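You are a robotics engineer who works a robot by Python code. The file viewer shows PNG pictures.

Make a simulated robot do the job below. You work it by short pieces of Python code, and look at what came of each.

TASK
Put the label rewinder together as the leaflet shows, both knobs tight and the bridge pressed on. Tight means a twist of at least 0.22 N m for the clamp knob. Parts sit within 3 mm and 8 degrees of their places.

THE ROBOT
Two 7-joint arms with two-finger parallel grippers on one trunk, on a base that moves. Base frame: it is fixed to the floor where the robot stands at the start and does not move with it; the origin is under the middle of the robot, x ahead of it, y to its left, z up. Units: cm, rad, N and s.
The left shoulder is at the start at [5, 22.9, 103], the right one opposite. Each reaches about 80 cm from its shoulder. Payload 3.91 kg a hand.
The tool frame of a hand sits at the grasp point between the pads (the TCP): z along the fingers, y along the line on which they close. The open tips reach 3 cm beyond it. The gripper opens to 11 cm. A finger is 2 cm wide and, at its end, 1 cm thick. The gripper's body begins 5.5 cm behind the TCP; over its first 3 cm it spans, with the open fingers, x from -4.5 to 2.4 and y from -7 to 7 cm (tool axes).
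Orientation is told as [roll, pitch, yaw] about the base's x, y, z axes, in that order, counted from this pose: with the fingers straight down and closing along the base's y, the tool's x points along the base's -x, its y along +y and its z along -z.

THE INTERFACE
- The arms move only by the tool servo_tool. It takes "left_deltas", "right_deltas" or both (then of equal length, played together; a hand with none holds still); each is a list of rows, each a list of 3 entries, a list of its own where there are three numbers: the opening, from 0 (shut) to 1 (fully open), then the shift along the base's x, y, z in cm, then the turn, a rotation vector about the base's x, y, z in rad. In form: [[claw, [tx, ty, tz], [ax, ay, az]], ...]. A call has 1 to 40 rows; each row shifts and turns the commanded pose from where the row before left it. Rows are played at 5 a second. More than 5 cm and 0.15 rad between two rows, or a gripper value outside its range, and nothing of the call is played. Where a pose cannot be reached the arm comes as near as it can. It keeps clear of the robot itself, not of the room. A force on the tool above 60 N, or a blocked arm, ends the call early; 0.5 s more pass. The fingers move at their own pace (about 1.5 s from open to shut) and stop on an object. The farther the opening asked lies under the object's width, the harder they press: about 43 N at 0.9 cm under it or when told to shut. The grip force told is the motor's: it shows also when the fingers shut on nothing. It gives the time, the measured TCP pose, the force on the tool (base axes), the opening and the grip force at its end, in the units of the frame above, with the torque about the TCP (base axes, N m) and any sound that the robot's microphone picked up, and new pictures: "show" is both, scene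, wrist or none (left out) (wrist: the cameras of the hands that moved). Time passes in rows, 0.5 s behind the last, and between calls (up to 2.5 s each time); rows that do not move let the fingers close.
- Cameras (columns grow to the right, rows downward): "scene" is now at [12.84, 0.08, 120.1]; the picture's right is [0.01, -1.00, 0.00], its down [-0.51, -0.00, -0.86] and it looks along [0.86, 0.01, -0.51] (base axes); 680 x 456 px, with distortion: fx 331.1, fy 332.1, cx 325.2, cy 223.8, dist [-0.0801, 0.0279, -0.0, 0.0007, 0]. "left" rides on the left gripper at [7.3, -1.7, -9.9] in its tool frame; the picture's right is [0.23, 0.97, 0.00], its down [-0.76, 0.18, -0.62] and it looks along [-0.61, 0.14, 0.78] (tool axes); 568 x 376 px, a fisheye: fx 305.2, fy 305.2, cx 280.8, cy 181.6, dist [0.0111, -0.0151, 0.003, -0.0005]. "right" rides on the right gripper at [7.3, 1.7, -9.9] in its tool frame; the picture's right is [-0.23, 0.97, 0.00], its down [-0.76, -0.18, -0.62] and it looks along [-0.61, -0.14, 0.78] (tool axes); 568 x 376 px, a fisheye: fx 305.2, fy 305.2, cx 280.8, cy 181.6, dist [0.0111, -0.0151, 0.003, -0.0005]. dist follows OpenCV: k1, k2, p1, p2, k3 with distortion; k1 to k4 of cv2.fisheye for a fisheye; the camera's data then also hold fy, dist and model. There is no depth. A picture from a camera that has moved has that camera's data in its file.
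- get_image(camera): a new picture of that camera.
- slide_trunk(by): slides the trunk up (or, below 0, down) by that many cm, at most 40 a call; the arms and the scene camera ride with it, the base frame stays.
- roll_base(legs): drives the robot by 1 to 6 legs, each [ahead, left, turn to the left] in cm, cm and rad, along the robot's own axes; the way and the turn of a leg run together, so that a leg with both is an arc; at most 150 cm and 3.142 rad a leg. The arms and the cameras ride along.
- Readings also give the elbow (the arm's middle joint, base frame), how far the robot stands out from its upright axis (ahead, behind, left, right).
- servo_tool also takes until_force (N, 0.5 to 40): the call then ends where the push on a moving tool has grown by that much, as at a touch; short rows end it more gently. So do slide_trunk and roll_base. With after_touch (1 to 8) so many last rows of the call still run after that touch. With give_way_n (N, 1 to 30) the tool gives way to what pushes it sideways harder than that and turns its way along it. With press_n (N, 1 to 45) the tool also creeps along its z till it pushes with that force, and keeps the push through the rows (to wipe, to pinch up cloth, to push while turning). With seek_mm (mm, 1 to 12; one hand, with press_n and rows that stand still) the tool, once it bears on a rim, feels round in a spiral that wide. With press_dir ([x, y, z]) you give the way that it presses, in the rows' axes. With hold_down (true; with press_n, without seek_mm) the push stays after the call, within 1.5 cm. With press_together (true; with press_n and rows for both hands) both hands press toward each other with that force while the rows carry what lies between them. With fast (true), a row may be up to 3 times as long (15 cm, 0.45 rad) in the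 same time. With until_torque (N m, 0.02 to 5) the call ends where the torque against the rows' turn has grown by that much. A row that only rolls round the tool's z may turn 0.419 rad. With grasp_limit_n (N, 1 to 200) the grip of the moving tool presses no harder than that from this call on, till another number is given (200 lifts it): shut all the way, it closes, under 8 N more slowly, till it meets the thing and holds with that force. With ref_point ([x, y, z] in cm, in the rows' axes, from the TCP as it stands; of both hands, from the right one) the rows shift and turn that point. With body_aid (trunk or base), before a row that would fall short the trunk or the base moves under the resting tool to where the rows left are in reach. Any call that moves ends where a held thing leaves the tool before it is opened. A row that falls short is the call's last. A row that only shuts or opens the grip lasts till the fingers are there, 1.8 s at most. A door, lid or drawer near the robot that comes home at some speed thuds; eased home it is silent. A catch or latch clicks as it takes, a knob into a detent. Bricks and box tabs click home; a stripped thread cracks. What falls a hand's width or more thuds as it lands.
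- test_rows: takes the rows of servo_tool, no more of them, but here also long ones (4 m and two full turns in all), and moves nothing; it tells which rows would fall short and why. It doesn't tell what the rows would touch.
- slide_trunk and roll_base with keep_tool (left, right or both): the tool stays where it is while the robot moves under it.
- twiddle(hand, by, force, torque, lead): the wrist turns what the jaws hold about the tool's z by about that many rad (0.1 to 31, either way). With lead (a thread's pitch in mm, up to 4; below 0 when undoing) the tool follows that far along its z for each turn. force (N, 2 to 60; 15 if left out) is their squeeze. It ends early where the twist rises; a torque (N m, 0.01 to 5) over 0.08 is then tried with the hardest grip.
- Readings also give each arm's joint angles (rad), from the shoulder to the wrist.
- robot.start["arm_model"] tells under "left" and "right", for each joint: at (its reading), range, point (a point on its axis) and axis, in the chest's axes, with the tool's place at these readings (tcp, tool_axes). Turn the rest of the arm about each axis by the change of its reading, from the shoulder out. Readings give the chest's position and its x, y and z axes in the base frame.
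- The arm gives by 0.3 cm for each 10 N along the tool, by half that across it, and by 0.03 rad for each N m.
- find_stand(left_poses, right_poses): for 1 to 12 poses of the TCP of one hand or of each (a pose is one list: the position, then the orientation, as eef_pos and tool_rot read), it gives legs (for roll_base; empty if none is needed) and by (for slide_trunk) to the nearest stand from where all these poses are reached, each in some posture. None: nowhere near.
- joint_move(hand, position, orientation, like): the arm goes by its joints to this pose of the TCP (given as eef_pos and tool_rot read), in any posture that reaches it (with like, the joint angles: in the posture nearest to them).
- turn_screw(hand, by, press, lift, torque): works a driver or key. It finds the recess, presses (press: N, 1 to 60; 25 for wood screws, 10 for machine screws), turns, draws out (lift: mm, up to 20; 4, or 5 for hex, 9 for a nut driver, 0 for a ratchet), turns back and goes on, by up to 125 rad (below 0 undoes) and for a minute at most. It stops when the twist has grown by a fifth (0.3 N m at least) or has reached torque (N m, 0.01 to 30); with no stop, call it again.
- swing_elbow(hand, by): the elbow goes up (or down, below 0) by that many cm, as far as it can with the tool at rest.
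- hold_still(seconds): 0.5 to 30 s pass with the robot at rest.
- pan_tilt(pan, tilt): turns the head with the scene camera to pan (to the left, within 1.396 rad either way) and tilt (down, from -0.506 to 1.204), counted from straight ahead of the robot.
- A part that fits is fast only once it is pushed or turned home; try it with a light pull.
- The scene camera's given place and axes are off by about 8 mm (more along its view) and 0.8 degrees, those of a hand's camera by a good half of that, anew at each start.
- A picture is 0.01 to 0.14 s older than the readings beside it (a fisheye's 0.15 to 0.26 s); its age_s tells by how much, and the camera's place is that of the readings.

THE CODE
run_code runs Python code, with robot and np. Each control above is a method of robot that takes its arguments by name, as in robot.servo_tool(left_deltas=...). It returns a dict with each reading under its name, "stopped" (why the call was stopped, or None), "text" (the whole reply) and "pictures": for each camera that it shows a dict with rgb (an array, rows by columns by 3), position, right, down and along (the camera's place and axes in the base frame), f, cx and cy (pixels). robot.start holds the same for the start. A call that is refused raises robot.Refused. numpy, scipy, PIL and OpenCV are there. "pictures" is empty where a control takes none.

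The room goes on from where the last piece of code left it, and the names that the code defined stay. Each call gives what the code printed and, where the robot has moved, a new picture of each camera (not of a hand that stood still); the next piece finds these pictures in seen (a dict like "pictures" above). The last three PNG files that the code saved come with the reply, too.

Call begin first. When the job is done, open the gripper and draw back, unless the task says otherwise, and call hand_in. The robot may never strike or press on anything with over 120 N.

Request:
begin()

```text
The code runs in /workdir/runs/start0.
time_s: 0.0
left_eef_pos: [38.03, 16.86, 115.65]
left_tool_rot: [-0.001, -0.001, 0.001]
left_wrist_force: [0.3, 0.4, -0.9]
left_ft_torque: [0.0, 0.03, 0.03]
left_opening: 11.0
left_grip_force: 0.1
left_joint angles: [2.316, 0.632, -1.545, 1.559, -0.929, 2.011, -2.058]
left_elbow: [24.39, 39.51, 120.86]
right_eef_pos: [36.69, -19.73, 119.09]
right_tool_rot: [0.001, -0.002, -0.001]
right_wrist_force: [0.0, 0.6, 0.8]
right_ft_torque: [0.01, -0.04, -0.03]
right_opening: 11.01
right_grip_force: 0.1
right_joint angles: [2.548, 0.656, -1.782, 1.497, -0.805, 2.011, -2.206]
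right_elbow: [19.68, -40.1, 124.13]
trunk travel left (down, up): [-25.0, 25.3]
robot x, y, heading: [-0.1, -0.11, -0.001]
stands out: [42.7, 29.5, 45.9, 47.1]
chest position: [-0.09, 0.02, 103.08]
chest axes: [[1.0, 0.0, 0.0], [0.0, 1.0, 0.0], [0.0, 0.0, 1.0]]
head pan, tilt: [0.009, 0.541]
at 0 s; pictures: scene, right, left
```

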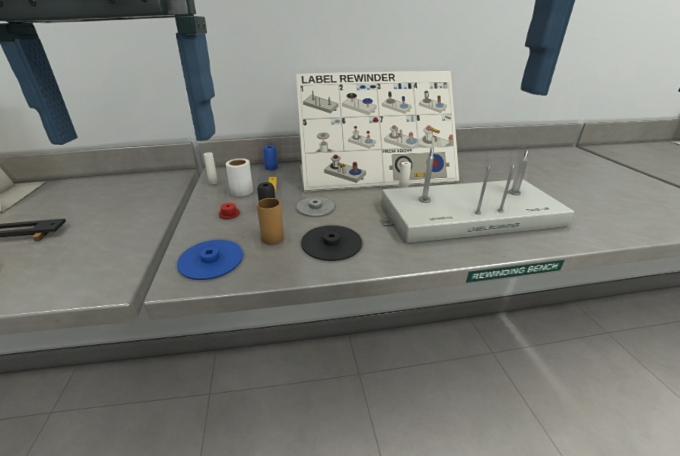

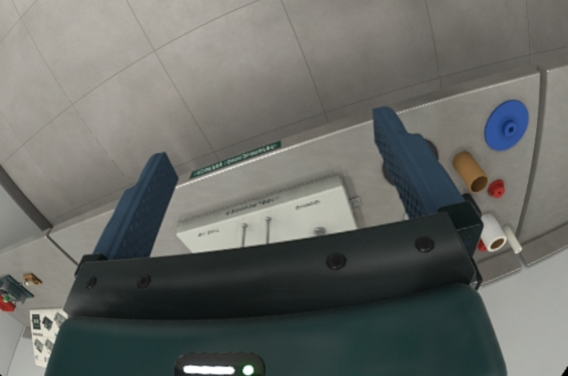

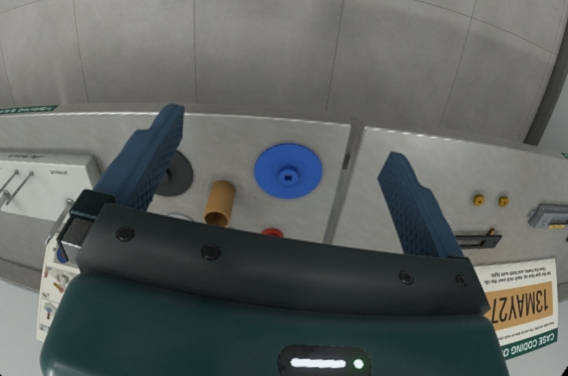

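```python
from PIL import Image
import cv2
s=robot.start
print(s.keys())
for k,v in s['pictures'].items():
    print(k,{a:(b if a!='rgb' else b.shape) for a,b in v.items()})
print(s['arm_model'])
im=s['pictures']['scene']['rgb']
Image.fromarray(im[55:205,285:475]).resize((1330,1050),Image.LANCZOS).save('a.png')
Image.fromarray(im[130:300,165:385]).resize((1320,1020),Image.LANCZOS).save('b.png')
```

```text
dict_keys(['stopped', 'text', 'time_s', 'left_eef_pos', 'left_tool_rot', 'left_wrist_force', 'left_ft_torque', 'left_opening', 'left_grip_force', 'left_joint angles', 'left_elbow', 'right_eef_pos', 'right_tool_rot', 'right_wrist_force', 'right_ft_torque', 'right_opening', 'right_grip_force', 'right_joint angles', 'right_elbow', 'trunk travel left (down, up)', 'robot x, y, heading', 'stands out', 'chest position', 'chest axes', 'head pan, tilt', 'pictures', 'arm_model'])
scene {'position': array([1.284e+01, 8.000e-02, 1.201e+02]), 'right': array([ 0.0081, -1.    ,  0.    ]), 'down': array([-0.5143, -0.0042, -0.8576]), 'along': array([ 0.8576,  0.0069, -0.5143]), 'f': 331.1, 'cx': 325.2, 'cy': 223.8, 'fy': 332.1, 'dist': array([-0.0801,  0.0279, -0.    ,  0.0007,  0.    ]), 'model': 'radial', 'age_s': 0.089, 'rgb': (456, 680, 3)}
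right {'position': array([ 29.31, -18.  , 128.98]), 'right': array([0.2277, 0.9737, 0.0019]), 'down': array([ 0.7605, -0.1792,  0.6241]), 'along': array([ 0.6081, -0.1407, -0.7814]), 'f': 305.2, 'cx': 280.8, 'cy': 181.6, 'fy': 305.2, 'dist': array([ 0.0111, -0.0151,  0.003 , -0.0005]), 'model': 'fisheye', 'age_s': 0.247, 'rgb': (376, 568, 3)}
left {'position': array([ 30.73,  15.08, 125.6 ]), 'right': array([-0.2274,  0.9738, -0.0015]), 'down': array([0.7609, 0.1787, 0.6238]), 'along': array([ 0.6076,  0.1408, -0.7816]), 'f': 305.2, 'cx': 280.8, 'cy': 181.6, 'fy': 305.2, 'dist': array([ 0.0111, -0.0151,  0.003 , -0.0005]), 'model': 'fisheye', 'age_s': 0.188, 'rgb': (376, 568, 3)}
{'left': {'at': [2.31675, 0.63146, -1.54514, 1.55823, -0.92921, 2.00992, -2.05809], 'range': [[-1.15192, 2.96706], [-0.40143, 2.56563], [-2.56563, 2.56563], [0.03491, 2.51327], [-2.86234, 2.86234], [-2.00713, 2.00713], [-3.00197, 3.00197]], 'point': [[5.0, 16.46, 0.0], [5.0, 22.9, 0.0], [10.51, 28.39, 5.09], [24.21, 39.59, 17.82], [29.45, 33.11, 23.0], [38.09, 16.81, 31.69], [38.1, 16.8, 26.19]], 'axis': [[0.0, -1.0, 0.0], [-0.6787, 0.0, 0.7344], [-0.5928, -0.5903, -0.5478], [0.6896, -0.0207, -0.7239], [-0.4235, 0.7994, -0.4262], [0.8834, 0.4687, 0.0014], [-0.0018, 0.0004, 1.0]], 'slides': [False, False, False, False, False, False, False], 'tcp': [38.12, 16.8, 12.69], 'tool_axes': [[-1.0, -0.0005, -0.0018], [-0.0005, 1.0, -0.0004], [0.0018, -0.0004, -1.0]]}, 'right': {'at': [2.5487, 0.65555, -1.78111, 1.49679, -0.80407, 2.00992, -2.20662], 'range': [[-1.15192, 2.96706], [-0.40143, 2.56563], [-2.56563, 2.56563], [0.03491, 2.51327], [-2.86234, 2.86234], [-2.00713, 2.00713], [-3.00197, 3.00197]], 'point': [[5.0, -16.46, 0.0], [5.0, -22.9, 0.0], [9.12, -28.57, 6.11], [19.74, -40.25, 21.13], [25.71,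 -34.59, 26.47], [36.68, -19.74, 35.15], [36.68, -19.73, 29.65]], 'axis': [[0.0, -1.0, 0.0], [0.8293, 0.0, -0.5588], [0.443, -0.6096, 0.6574], [-0.7399, 0.1655, 0.652], [0.5376, 0.7281, 0.4253], [-0.8045, 0.5939, 0.0003], [-0.0001, 0.0003, -1.0]], 'slides': [False, False, False, False, False, False, False], 'tcp': [36.68, -19.73, 16.15], 'tool_axes': [[-1.0, 0.0, 0.0001], [0.0, 1.0, 0.0003], [-0.0001, 0.0003, -1.0]]}}
at 0 s; pictures: a.png, b.png
```

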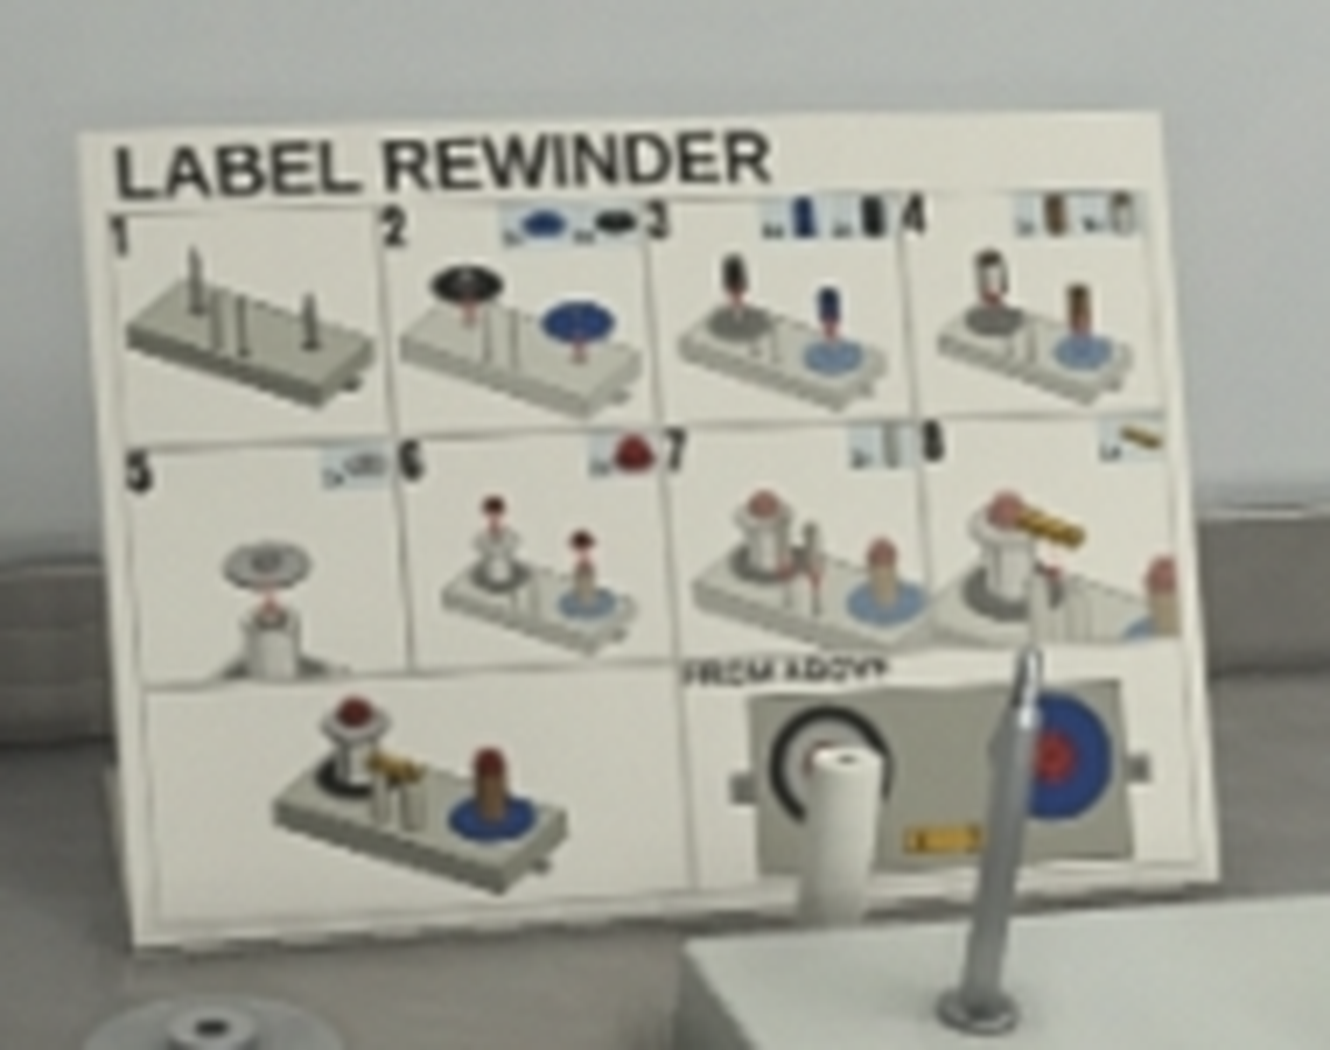

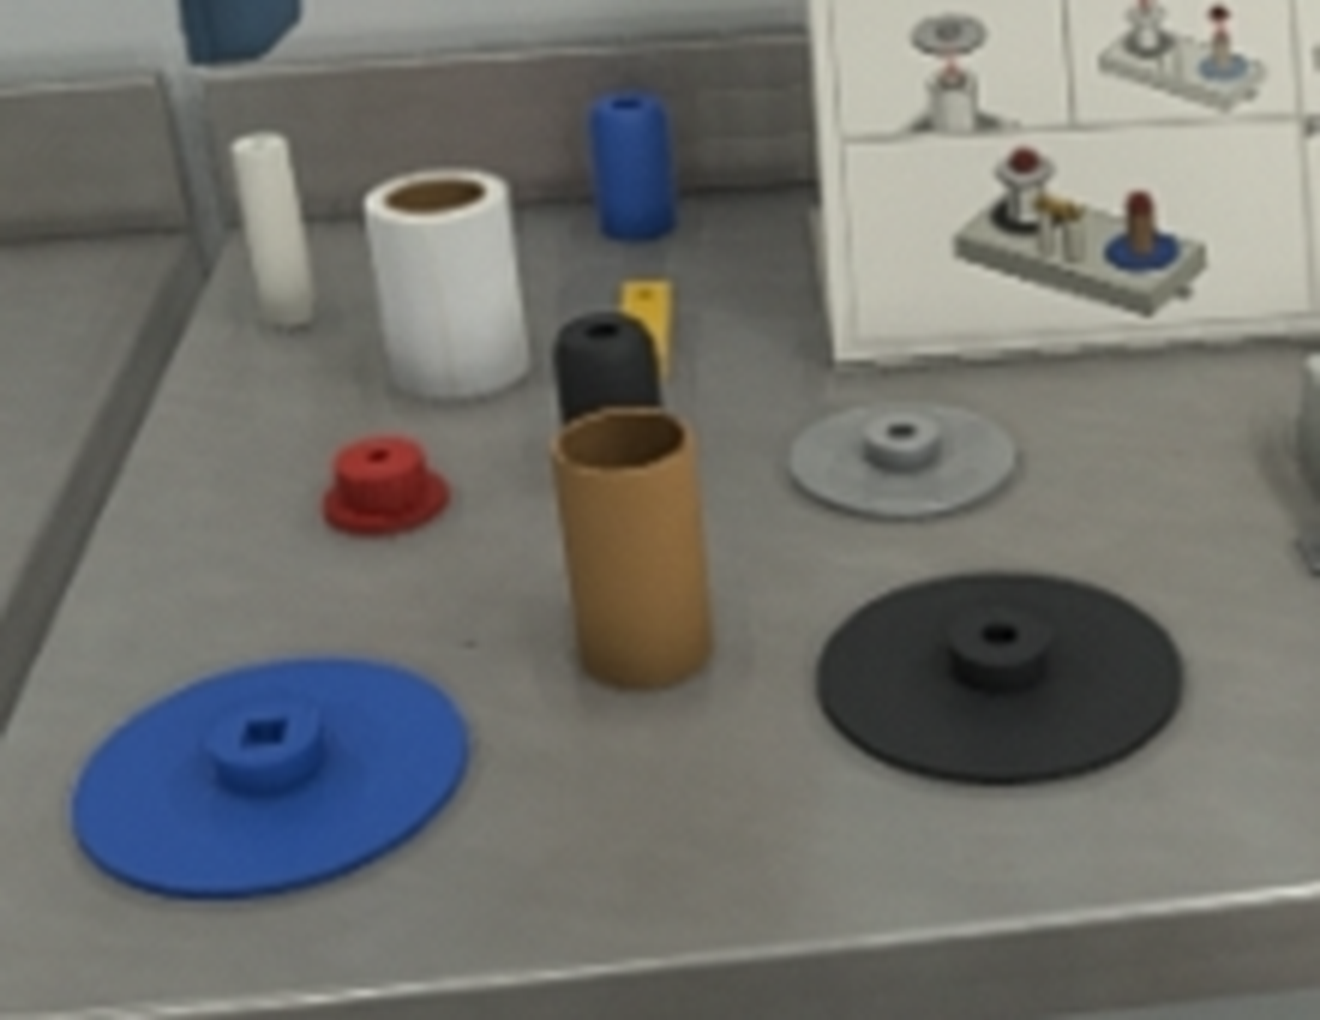

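```python
from scipy.spatial.transform import Rotation as Rot
np.set_printoptions(precision=3,suppress=True,linewidth=150)
def Kmat(p): return np.array([[p['f'],0,p['cx']],[0,p.get('fy',p['f']),p['cy']],[0,0,1.]])
def Rc(p): return np.array([p['right'],p['down'],p['along']]).T
def ray(p,u,v):
    pt=np.array([[[u,v]]],float)
    if p['model']=='fisheye':
        x=(u-p['cx'])/p['f']; y=(v-p['cy'])/p['fy']; rd=np.hypot(x,y); k=p['dist']; th=rd
        for i in range(20):
            th=rd/(1+k[0]*th**2+k[1]*th**4+k[2]*th**6+k[3]*th**8)
        d=np.array([x/max(rd,1e-9)*np.sin(th),y/max(rd,1e-9)*np.sin(th),np.cos(th)])
    else:
        q=cv2.undistortPointsIter(pt,Kmat(p),np.array(p['dist']),None,None,(3,50,1e-9))[0,0]
        d=np.array([q[0],q[1],1.])
    d=Rc(p)@d
    return d/np.linalg.norm(d)
def proj(p,X):
    X=np.atleast_2d(np.array(X,float)); c=(X-p['position'])@Rc(p)
    if p['model']=='fisheye':
        r=np.hypot(c[:,0],c[:,1]); th=np.arctan2(r,c[:,2]); k=p['dist']
        rd=th*(1+k[0]*th**2+k[1]*th**4+k[2]*th**6+k[3]*th**8)
        x=c[:,0]/np.maximum(r,1e-9)*rd; y=c[:,1]/np.maximum(r,1e-9)*rd
    else:
        k=p['dist']; a=c[:,0]/c[:,2]; b=c[:,1]/c[:,2]; r2=a*a+b*b
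        f=1+k[0]*r2+k[1]*r2**2+k[4]*r2**3
        x=a*f+2*k[2]*a*b+k[3]*(r2+2*a*a); y=b*f+k[2]*(r2+2*b*b)+2*k[3]*a*b
    return np.c_[x*p['f']+p['cx'],y*p['fy']+p['cy']]
def onz(p,u,v,z):
    d=ray(p,u,v); o=np.array(p['position']); return o+d*(z-o[2])/d[2]
def tri(obs):
    A=np.zeros((3,3));b=np.zeros(3)
    for p,u,v in obs:
        d=ray(p,u,v);M=np.eye(3)-np.outer(d,d);A+=M;b+=M@p['position']
    X=np.linalg.solve(A,b)
    return X,[ (proj(p,X)[0]-[u,v]).round(1).tolist() for p,u,v in obs]
P0=s['pictures']
print(tri([(P0['scene'],209,252.5),(P0['left'],288,178),(P0['right'],511,128)]))
print(tri([(P0['scene'],268.5,203),(P0['left'],216,218),(P0['right'],478,184)]))
for uv in [(145,305),(680,252),(400,277),(211,259),(331,243),(315,207),(229,213),(271,238),(240,192),(211,183),(271,168),(305,190),(460,182),(407,242),(574,226)]:
    print(uv,onz(P0['scene'],*uv,80))
```

```text
(array([62.297, 22.994, 83.621]), [[-3.9, 2.1], [-3.8, -0.7], [0.4, 2.1]])
(array([69.142, 11.975, 90.1  ]), [[-2.5, 3.8], [-4.2, 2.1], [1.1, 1.0]])
(145, 305) [52.612 31.149 80.   ]
(680, 252) [ 68.479 -76.329  80.   ]
(400, 277) [ 60.567 -13.498  80.   ]
(211, 259) [65.74  23.575 80.   ]
(331, 243) [71.721 -0.692 80.   ]
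(315, 207) [88.064  3.31  80.   ]
(229, 213) [84.764 24.801 80.   ]
(271, 238) [73.545 12.512 80.   ]
(240, 192) [96.918 24.82  80.   ]
(211, 183) [103.18   35.113  80.   ]
(271, 168) [115.177  18.755  80.   ]
(305, 190) [98.271  6.507 80.   ]
(460, 182) [104.604 -40.039  80.   ]
(407, 242) [ 72.205 -17.167  80.   ]
(574, 226) [ 79.163 -59.527  80.   ]
at 0 s; pictures: none, as the robot has not moved
```

```python
r=robot.pan_tilt(pan=0,tilt=1.2); Image.fromarray(r['pictures']['scene']['rgb']).save('a.png'); Pd=r['pictures']['scene']
r=robot.pan_tilt(pan=-0.8,tilt=0.7); Image.fromarray(r['pictures']['scene']['rgb']).save('b.png'); Pr=r['pictures']['scene']
r=robot.pan_tilt(pan=0.8,tilt=0.7); Image.fromarray(r['pictures']['scene']['rgb']).save('c.png'); Pl=r['pictures']['scene']
r=robot.pan_tilt(pan=0,tilt=0.55)
print(r['text'])
```

```text
time_s: 6.6
left_eef_pos: [38.03, 16.86, 115.65]
left_tool_rot: [-0.001, -0.001, 0.001]
left_wrist_force: [-0.5, -0.3, -0.1]
left_ft_torque: [-0.01, 0.0, 0.01]
left_opening: 11.0
left_grip_force: 0.1
left_joint angles: [2.316, 0.632, -1.545, 1.559, -0.929, 2.011, -2.058]
left_elbow: [24.39, 39.51, 120.86]
right_eef_pos: [36.69, -19.73, 119.09]
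right_tool_rot: [0.001, -0.002, -0.001]
right_wrist_force: [0.3, 0.1, -0.2]
right_ft_torque: [0.02, 0.03, -0.02]
right_opening: 11.01
right_grip_force: 0.0
right_joint angles: [2.548, 0.656, -1.782, 1.497, -0.805, 2.011, -2.206]
right_elbow: [19.68, -40.1, 124.13]
trunk travel left (down, up): [-25.0, 25.3]
robot x, y, heading: [-0.1, -0.11, -0.001]
stands out: [42.7, 29.5, 45.9, 47.1]
chest position: [-0.09, 0.02, 103.08]
chest axes: [[1.0, 0.0, 0.0], [0.0, 1.0, 0.0], [0.0, 0.0, 1.0]]
head pan, tilt: [-0.002, 0.55]
at 7 s; pictures: scene, a.png, b.png, c.png
```

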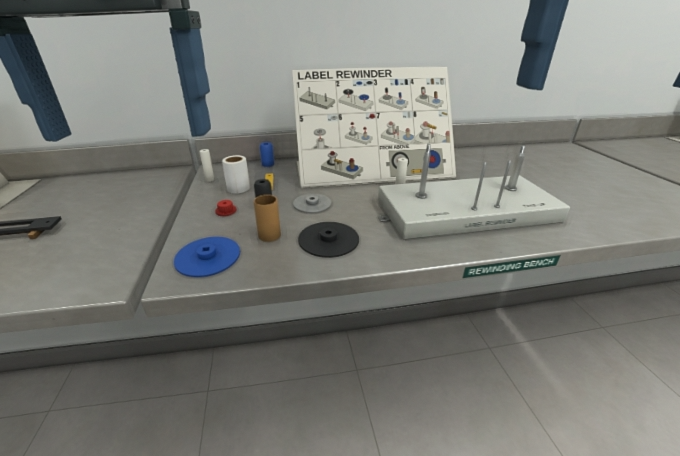

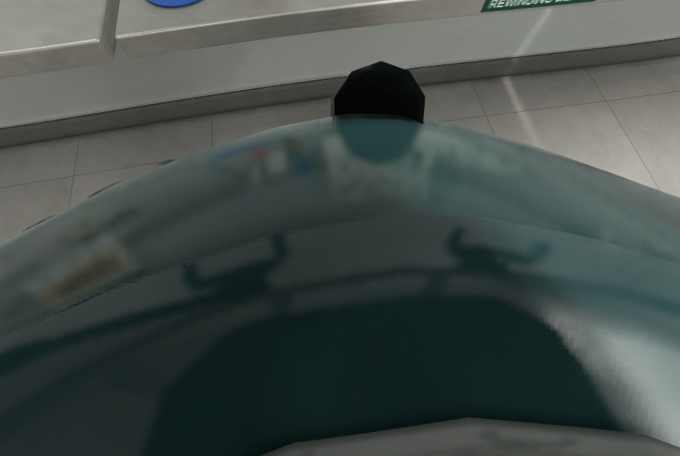

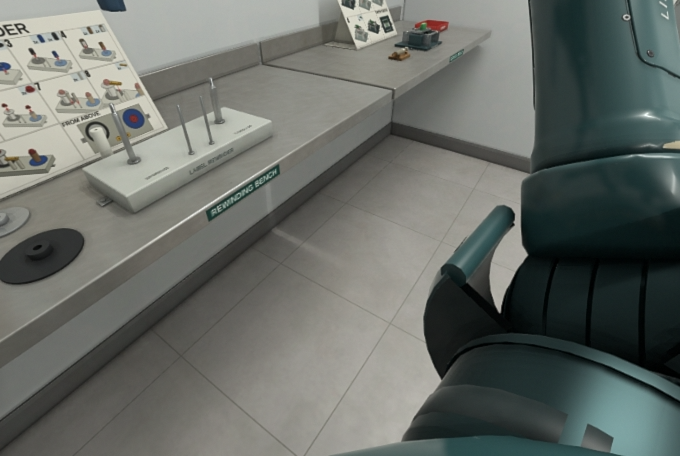

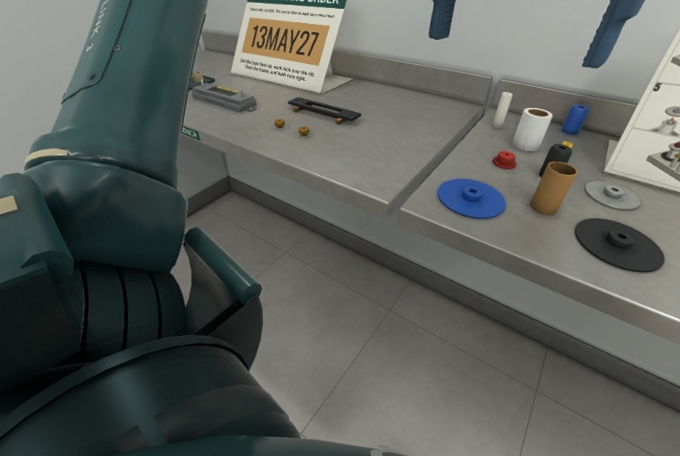

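```python
R0=np.diag([-1.,1,-1])
ST={'r':r}
def upd(r):
    ST['r']=r; return r
def rpy2R(a): return Rot.from_euler('xyz',a).as_matrix()@R0
def R2rpy(R): return Rot.from_matrix(R@R0.T).as_euler('xyz')
def pos(h): return np.array(ST['r'][h+'_eef_pos'],float)
def ori(h): return rpy2R(ST['r'][h+'_tool_rot'])
CL={'left':1.0,'right':1.0}
def brief(h=None,r=None):
    r=r or ST['r']
    for hh in ([h] if h else ['left','right']):
        print(hh,'pos',r[hh+'_eef_pos'],'rot',r[hh+'_tool_rot'],'F',r[hh+'_wrist_force'],'T',r[hh+'_ft_torque'],'open',r[hh+'_opening'],'grip',r[hh+'_grip_force'],'elb',r[hh+'_elbow'],'stopped',r['stopped'])
def mkrows(d,rv,claw,step=3.0,astep=0.12,nmin=1):
    n=int(max(nmin,np.ceil(np.linalg.norm(d)/step),np.ceil(np.linalg.norm(rv)/astep)))
    return [[float(claw),(np.array(d)/n).tolist(),(np.array(rv)/n).tolist()] for i in range(n)]
def rows_to(h,p=None,R=None,claw=None,**k):
    d=np.zeros(3) if p is None else np.array(p,float)-pos(h)
    rv=np.zeros(3) if R is None else Rot.from_matrix(R@ori(h).T).as_rotvec()
    return mkrows(d,rv,CL[h] if claw is None else claw,**k)
def servo(h,rows,**kw):
    r=upd(robot.servo_tool(**{h+'_deltas':rows},**kw)); CL[h]=rows[-1][0]; return r
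def test(h,rows):
    t=robot.test_rows(**{h+'_deltas':rows}); return t['text']
def goto(h,p=None,R=None,claw=None,step=3.0,astep=0.12,**kw):
    rows=rows_to(h,p,R,claw,step=step,astep=astep)
    for i in range(0,len(rows),40):
        r=servo(h,rows[i:i+40],**kw)
        if r['stopped']: print('STOP',r['stopped']); break
    return r
def pic(c):
    r=robot.get_image(camera=c); return r['pictures'][c]
def save(p,name,box=None,sc=2,rot=False):
    im=p['rgb']
    if box: im=im[box[1]:box[3],box[0]:box[2]]
    I=Image.fromarray(im).resize((int(im.shape[1]*sc),int(im.shape[0]*sc)),Image.BICUBIC)
    if rot: I=I.rotate(180)
    I.save(name)
r=upd(robot.roll_base(legs=[[0,0,0.147],[14,-14,0]]))
print(r['text'])
```

```text
time_s: 9.3
left_eef_pos: [51.08, 10.45, 115.74]
left_tool_rot: [0.001, -0.001, 0.148]
left_wrist_force: [-0.9, -0.6, 0.5]
left_ft_torque: [0.0, 0.03, 0.03]
left_opening: 11.0
left_grip_force: 0.1
left_joint angles: [2.316, 0.632, -1.545, 1.559, -0.929, 2.011, -2.058]
left_elbow: [34.1, 30.82, 120.82]
right_eef_pos: [54.94, -25.9, 119.05]
right_tool_rot: [0.001, 0.0, 0.148]
right_wrist_force: [0.0, 0.4, -0.5]
right_ft_torque: [-0.01, 0.0, 0.01]
right_opening: 11.01
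right_grip_force: 0.0
right_joint angles: [2.548, 0.656, -1.782, 1.497, -0.805, 2.011, -2.206]
right_elbow: [41.35, -48.58, 124.02]
trunk travel left (down, up): [-25.0, 25.3]
robot x, y, heading: [15.86, -11.94, 0.145]
stands out: [42.7, 29.5, 45.8, 47.1]
chest position: [15.79, -11.71, 103.04]
chest axes: [[0.9893, 0.1458, -0.0002], [-0.1458, 0.9893, 0.0002], [0.0002, -0.0002, 1.0]]
head pan, tilt: [-0.002, 0.55]
at 9 s; pictures: scene, right, left
```

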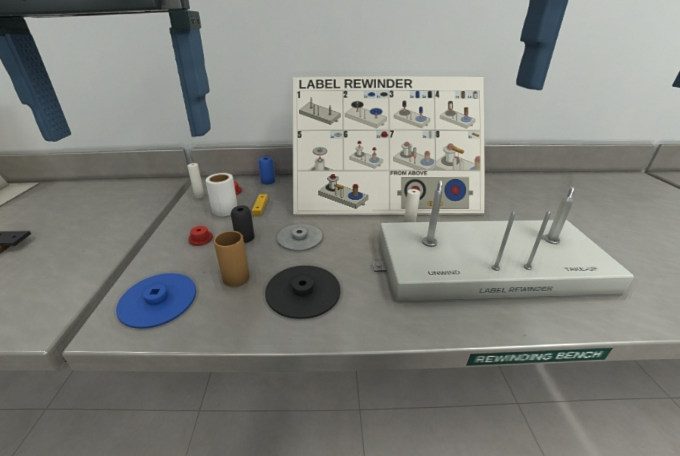

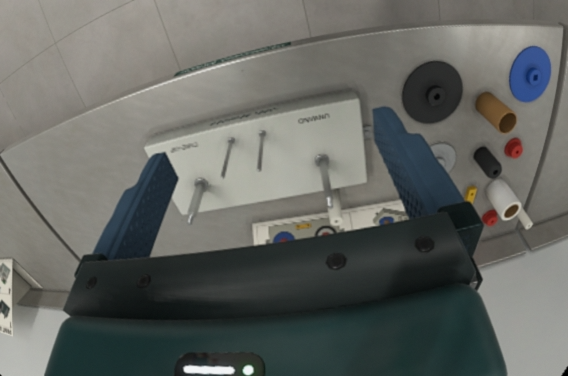

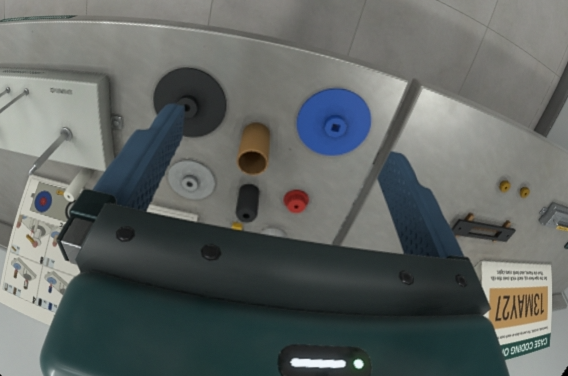

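```python
P1=dict(seen)
save(P1['scene'],'a.png',(360,160,650,320),5)
save(P1['scene'],'b.png',(100,140,360,340),5)
save(P0['scene'],'c.png',(360,130,600,260),5)
```

```text
at 9 s; pictures: a.png, b.png, c.png
```

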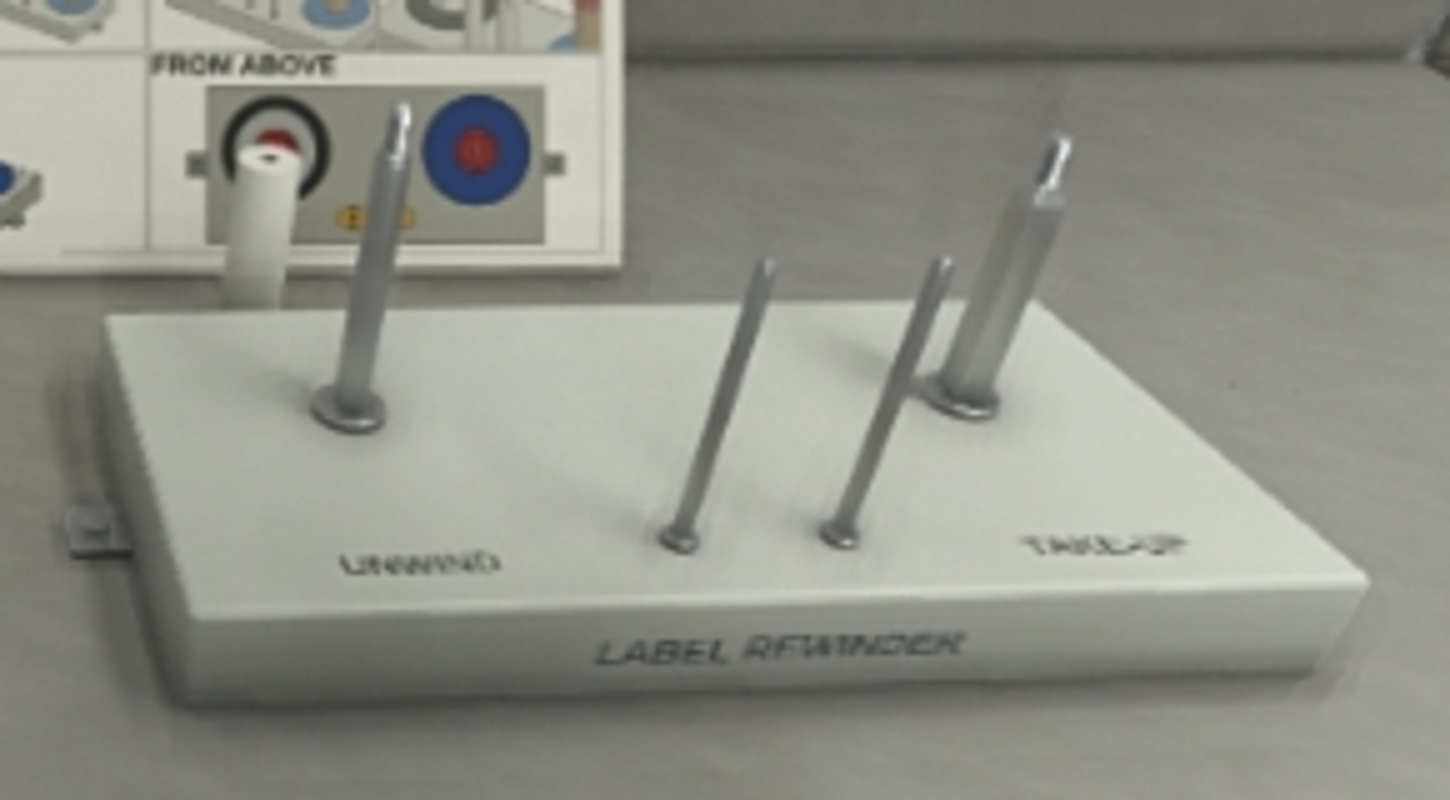

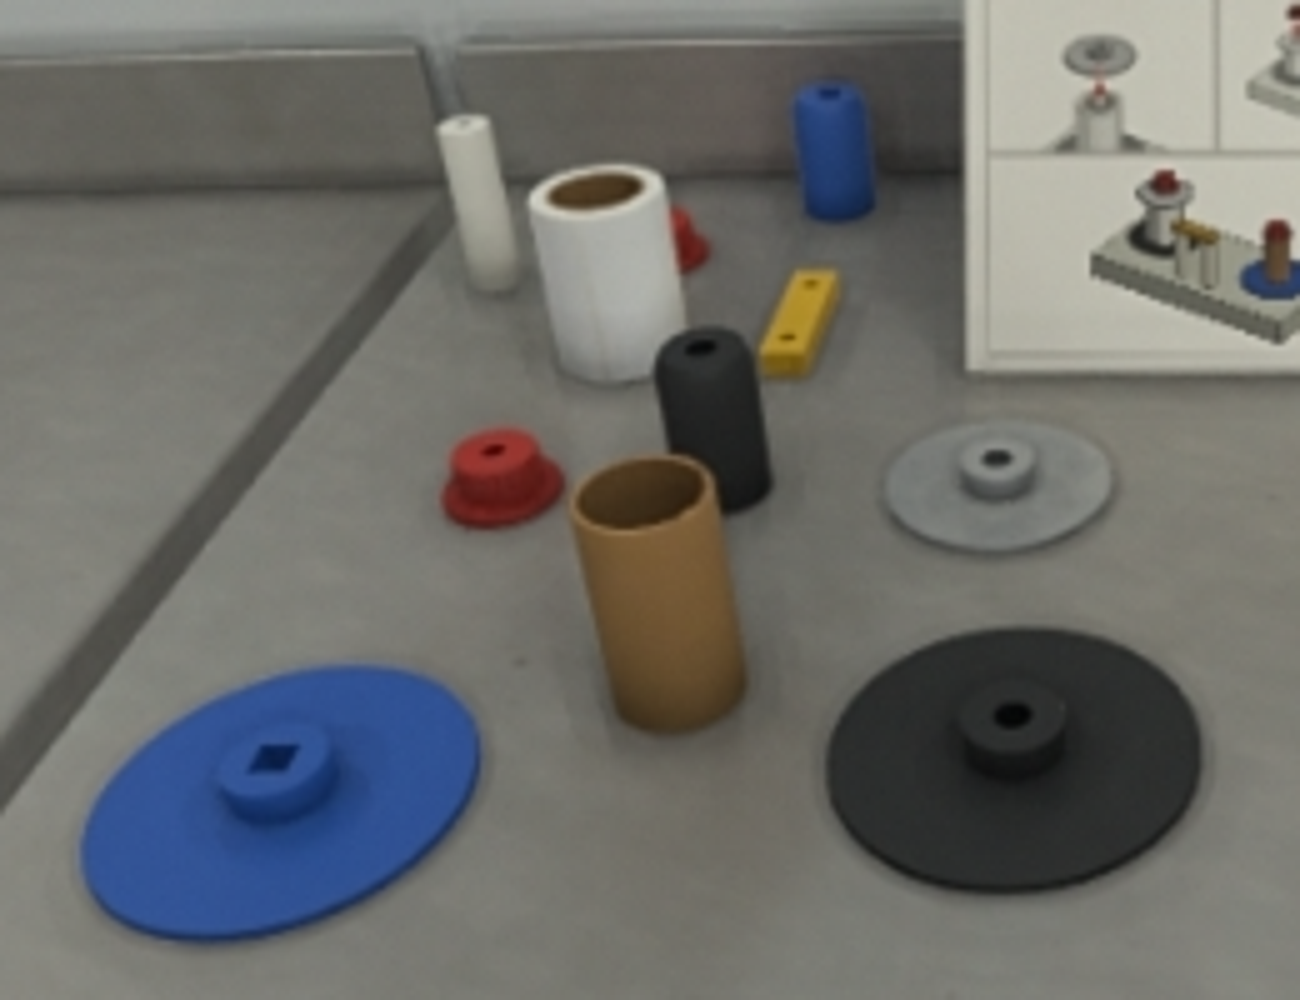

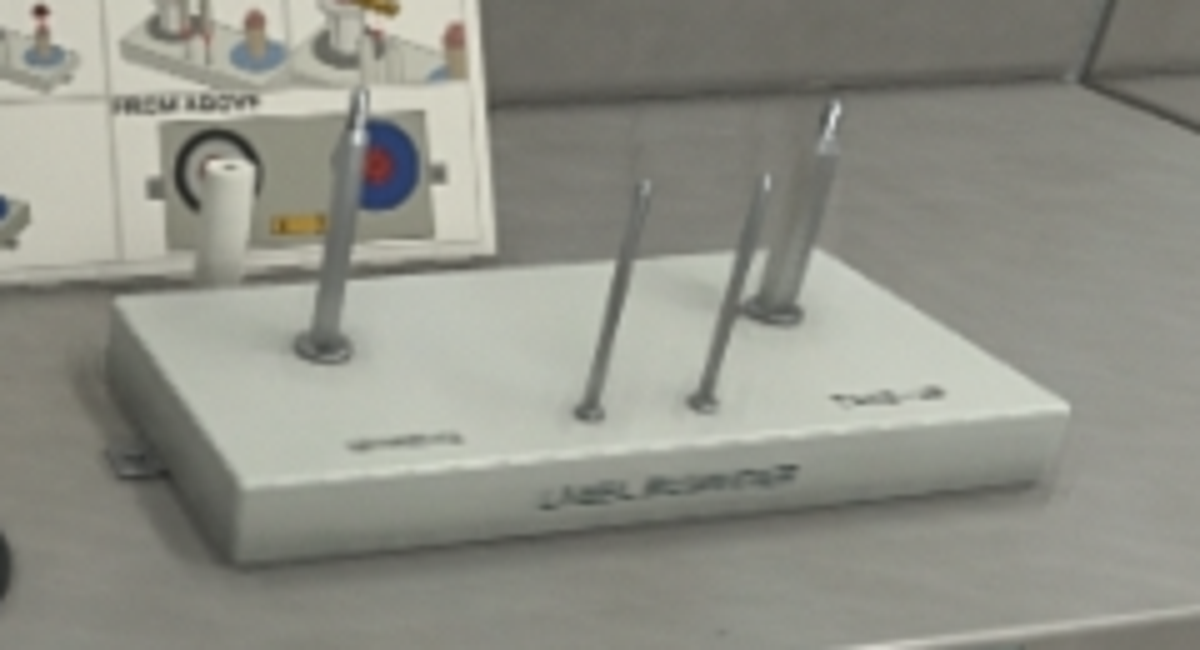

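```python
def z5(x,y,ox,oy,sc=5): return (ox+(x+0.5)/sc-0.5, oy+(y+0.5)/sc-0.5)
pts={'unw_tip':((401,100),(361,87)),'unw_foot':((349,406),(324,345)),'g1_tip':((766,258),(644,180)),'g1_foot':((680,538),(589,411)),
'g2_tip':((944,256),(766,175)),'g2_foot':((840,534),(704,402)),'tk_tip':((1062,137),(835,100)),'tk_foot':((962,396),(773,310)),
'cFL':((192,615),(244,488)),'cFR':((1368,577),(1070,405)),'cBL':((106,318),(114,299)),'cBR':((1035,298),(818,248)),'cFLb':((180,705),(237,565))}
for k,(a,b) in pts.items():
    print(k,*tri([(P1['scene'],*z5(*a,360,160)),(P0['scene'],*z5(*b,360,130))]))
pp={'bluedisc':((273,758),(264,732)),'blackdisc':((1012,714),(998,635)),'grey':((997,458),(901,431)),'knob1':((494,450),(378,456)),'core':((643,494),(620,440)),'blacksl':((701,347),(600,330)),'roll':((596,190),(436,195)),'roller1':((465,122),(260,143)),'bluesl':((829,93),(626,104)),'bridgefar':((811,283),(645,294))}
for k,(a,b) in pp.items():
    print(k,*tri([(P1['scene'],*z5(*a,100,140)),(P0['scene'],*z5(*b,165,130,6))]))
print(tri([(P1['scene'],*z5(268,157,360,160)),(P0['scene'],*z5(229,167,360,130))]))
for a,b in [((293,77),(297,72)),((484,77),(452,71)),((293,214),(304,190)),((484,213),(459,181))]:
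    print(*tri([(P1['scene'],*a),(P0['scene'],*b)]))
```

```text
unw_tip [ 75.734 -20.297  99.989] [[0.0, 0.0], [-0.0, -0.0]]
unw_foot [ 76.731 -20.786  88.261] [[0.3, 0.2], [-0.2, -0.2]]
g1_tip [ 70.182 -29.628  98.42 ] [[0.4, 0.2], [-0.3, -0.1]]
g1_foot [ 70.672 -30.08   88.398] [[0.2, 0.1], [-0.2, -0.1]]
g2_tip [ 71.616 -35.075  98.149] [[0.5, 0.2], [-0.3, -0.1]]
g2_foot [ 71.554 -35.237  88.375] [[0.5, 0.2], [-0.3, -0.1]]
tk_tip [ 80.041 -42.184  98.41 ] [[0.6, 0.1], [-0.4, -0.1]]
tk_foot [ 79.953 -42.309  88.576] [[0.1, 0.0], [-0.1, -0.0]]
cFL [ 66.079 -15.156  87.557] [[0.4, 0.3], [-0.3, -0.3]]
cFR [ 71.822 -51.246  88.185] [[0.7, 0.0], [-0.5, 0.0]]
cBL [ 82.204 -12.531  87.778] [[0.0, -0.0], [0.0, -0.0]]
cBR [ 88.81  -49.161  87.897] [[0.5, 0.1], [-0.4, -0.1]]
cFLb [ 65.594 -15.174  84.401] [[0.5, 0.5], [-0.4, -0.3]]
bluedisc [61.65  21.904 84.797] [[0.0, 0.0], [-0.0, -0.0]]
blackdisc [66.901 -0.577 85.087] [[0.1, 0.1], [-0.1, -0.1]]
grey [81.598  3.076 84.929] [[0.0, 0.1], [-0.0, -0.1]]
knob1 [78.69  22.757 85.315] [[0.0, 0.0], [-0.0, -0.1]]
core [68.549 11.386 91.197] [[-0.1, -0.3], [0.2, 0.2]]
blacksl [80.438 14.171 89.672] [[-0.0, -0.1], [0.0, 0.0]]
roll [90.364 22.54  91.322] [[0.0, 0.1], [-0.0, -0.1]]
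roller1 [96.657 31.972 91.514] [[0.1, 0.3], [-0.1, -0.3]]
bluesl [107.573  17.471  89.619] [[0.1, 0.1], [-0.0, -0.1]]
bridgefar [95.778 15.181 84.596] [[0.1, 0.1], [-0.1, -0.1]]
(array([ 87.495, -18.358,  92.278]), [[0.2, 0.2], [-0.1, -0.2]])
[102.045   7.835 110.512] [[-0.1, -0.9], [0.1, 0.7]]
[104.492 -31.78  111.084] [[0.0, 0.3], [-0.0, -0.3]]
[89.171  6.076 84.271] [[0.0, -0.0], [0.0, -0.0]]
[ 95.761 -35.743  84.213] [[0.3, 0.2], [-0.3, -0.2]]
at 9 s; pictures: none, as the robot has not moved
```

```python
HD=0.147
def Rh(yaw=0,pitch=0,roll=0): return rpy2R([roll,pitch,HD+yaw])
print(test('right',rows_to('right',[82,-15,111],Rh(0.1,-0.8))))
r=goto('right',[82,-15,111],Rh(0.1,-0.8)); brief('right')
L1=pic('right'); save(L1,'a.png',None,2.5,True)
```

```text
every row is in reach
right pos [81.8, -14.79, 111.13] rot [0.0, -0.795, 0.248] F [0.8, 0.0, -0.1] T [0.0, -0.02, -0.02] open 11.01 grip 0.1 elb [49.59, -40.82, 119.57] stopped None
at 12 s; pictures: scene, right, a.png
```

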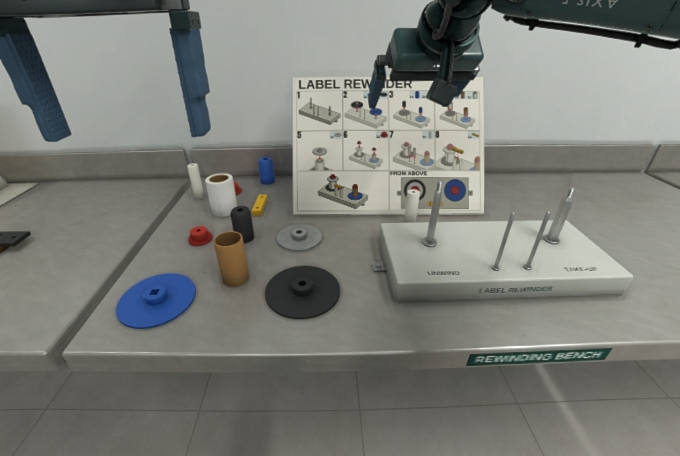

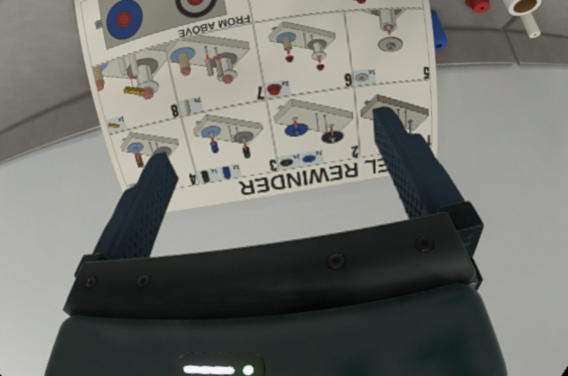

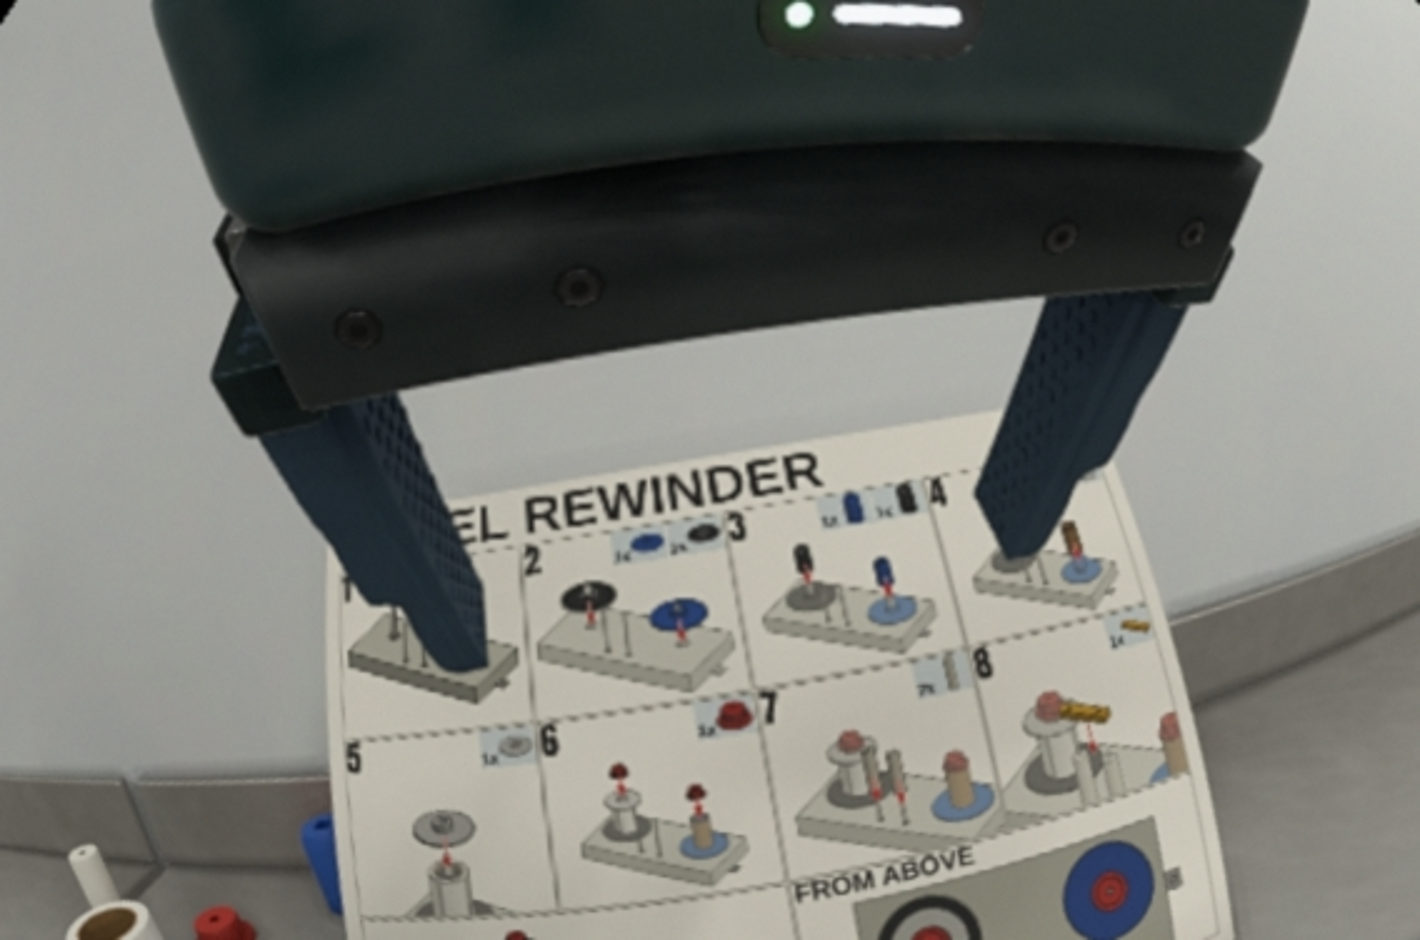

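```python
rows=[[1.0,[0.3,0,0],[0,0,0.3]] for i in range(9)]
print(test('left',rows))
r=servo('left',rows); brief('left')
B1=pic('left'); save(B1,'a.png',None,2,True)
```

```text
every row is in reach
Traceback (most recent call last):
  File "code8", line 4, in <module>
    r=servo('left',rows); brief('left')
  File "code4", line 23, in servo
    r=upd(robot.servo_tool(**{h+'_deltas':rows},**kw)); CL[h]=rows[-1][0]; return r
          ~~~~~~~~~~~~~~~~^^^^^^^^^^^^^^^^^^^^^^^^^^^
Refused: row 1 steps farther than a row can; nothing moved
at 12 s; pictures: scene
```

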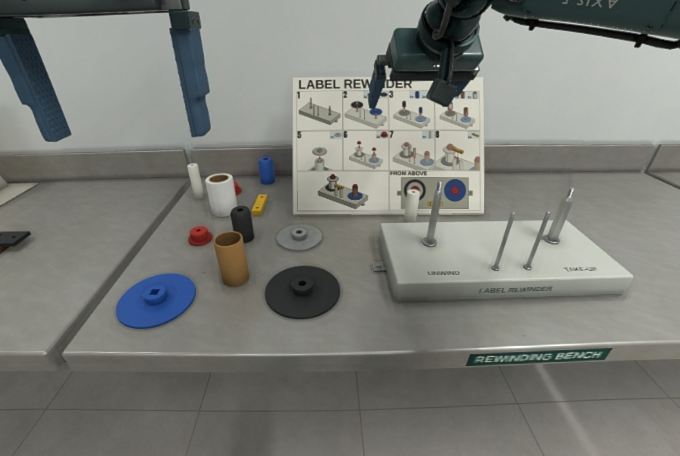

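```python
rows=[[1.0,[0.15,0,0],[0,0,0.14]] for i in range(19)]
r=servo('left',rows); brief('left')
B1=pic('left'); save(B1,'a.png',None,2,True)
```

```text
left pos [53.98, 10.58, 115.65] rot [-0.001, -0.003, 2.807] F [-0.2, 0.2, 0.2] T [0.02, 0.02, 0.01] open 11.0 grip 0.1 elb [28.92, 26.11, 127.75] stopped None
at 16 s; pictures: scene, left, a.png
```

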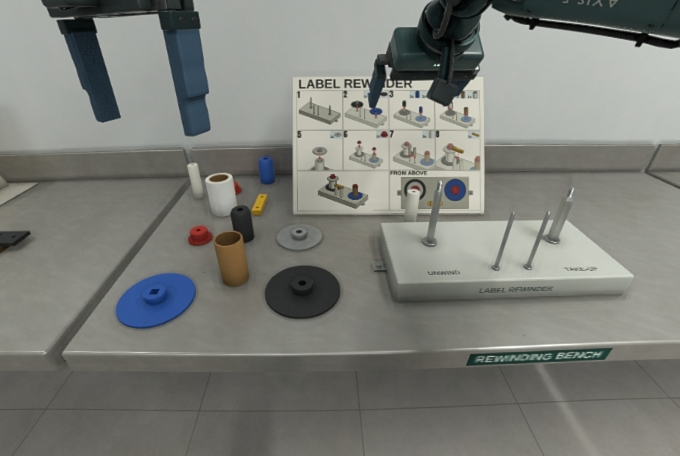

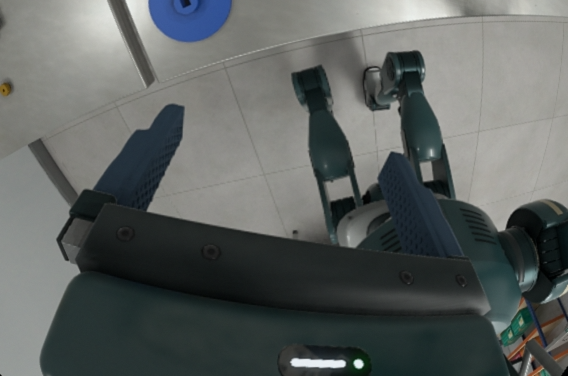

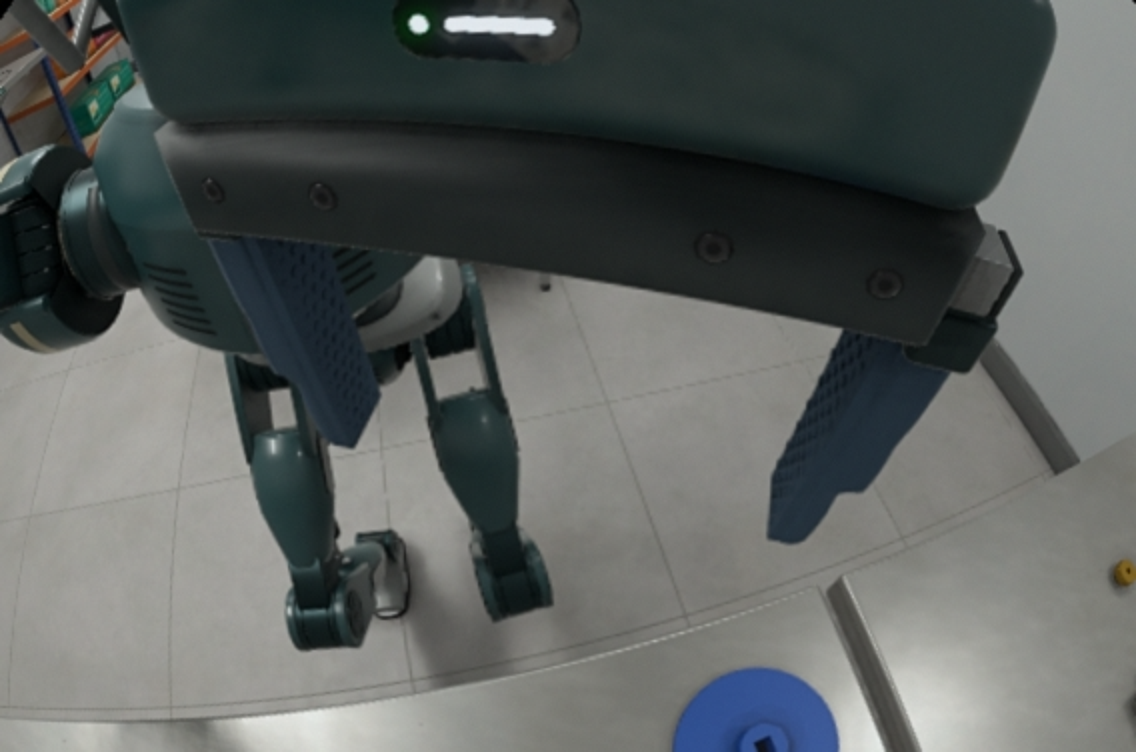

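```python
print(Pd['position'],Pd['along'])
r=goto('left',[52,10,115],Rh(0.3),astep=0.14)
r=goto('right',[72,-16,112])
t0=r['time_s']
r=upd(robot.roll_base(legs=[[10,0,0]])); print(r['time_s']-t0); print(r['text'])
```

```text
[  8.93   0.   114.68] [ 0.365  0.    -0.931]
1.3999999999999986
time_s: 22.9
left_eef_pos: [61.48, 11.37, 115.06]
left_tool_rot: [0.001, 0.001, 0.448]
left_wrist_force: [0.4, 0.4, 0.7]
left_ft_torque: [0.02, 0.03, -0.04]
left_opening: 11.0
left_grip_force: 0.0
left_joint angles: [2.447, 0.604, -1.765, 1.55, -0.848, 1.895, -1.843]
left_elbow: [41.95, 31.47, 123.05]
right_eef_pos: [81.98, -14.81, 111.81]
right_tool_rot: [0.0, -0.801, 0.246]
right_wrist_force: [-0.1, -0.1, -0.2]
right_ft_torque: [-0.01, 0.01, -0.02]
right_opening: 11.01
right_grip_force: 0.1
right_joint angles: [2.377, 0.581, -1.925, 1.684, -1.569, 1.159, -2.117]
right_elbow: [55.03, -44.56, 121.98]
trunk travel left (down, up): [-25.0, 25.3]
robot x, y, heading: [25.62, -10.36, 0.15]
stands out: [58.6, 29.5, 45.6, 45.3]
chest position: [25.6, -10.22, 103.08]
chest axes: [[0.9893, 0.1458, -0.0003], [-0.1458, 0.9893, 0.0], [0.0003, 0.0001, 1.0]]
head pan, tilt: [-0.002, 0.55]
at 23 s; pictures: scene, right, left
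```

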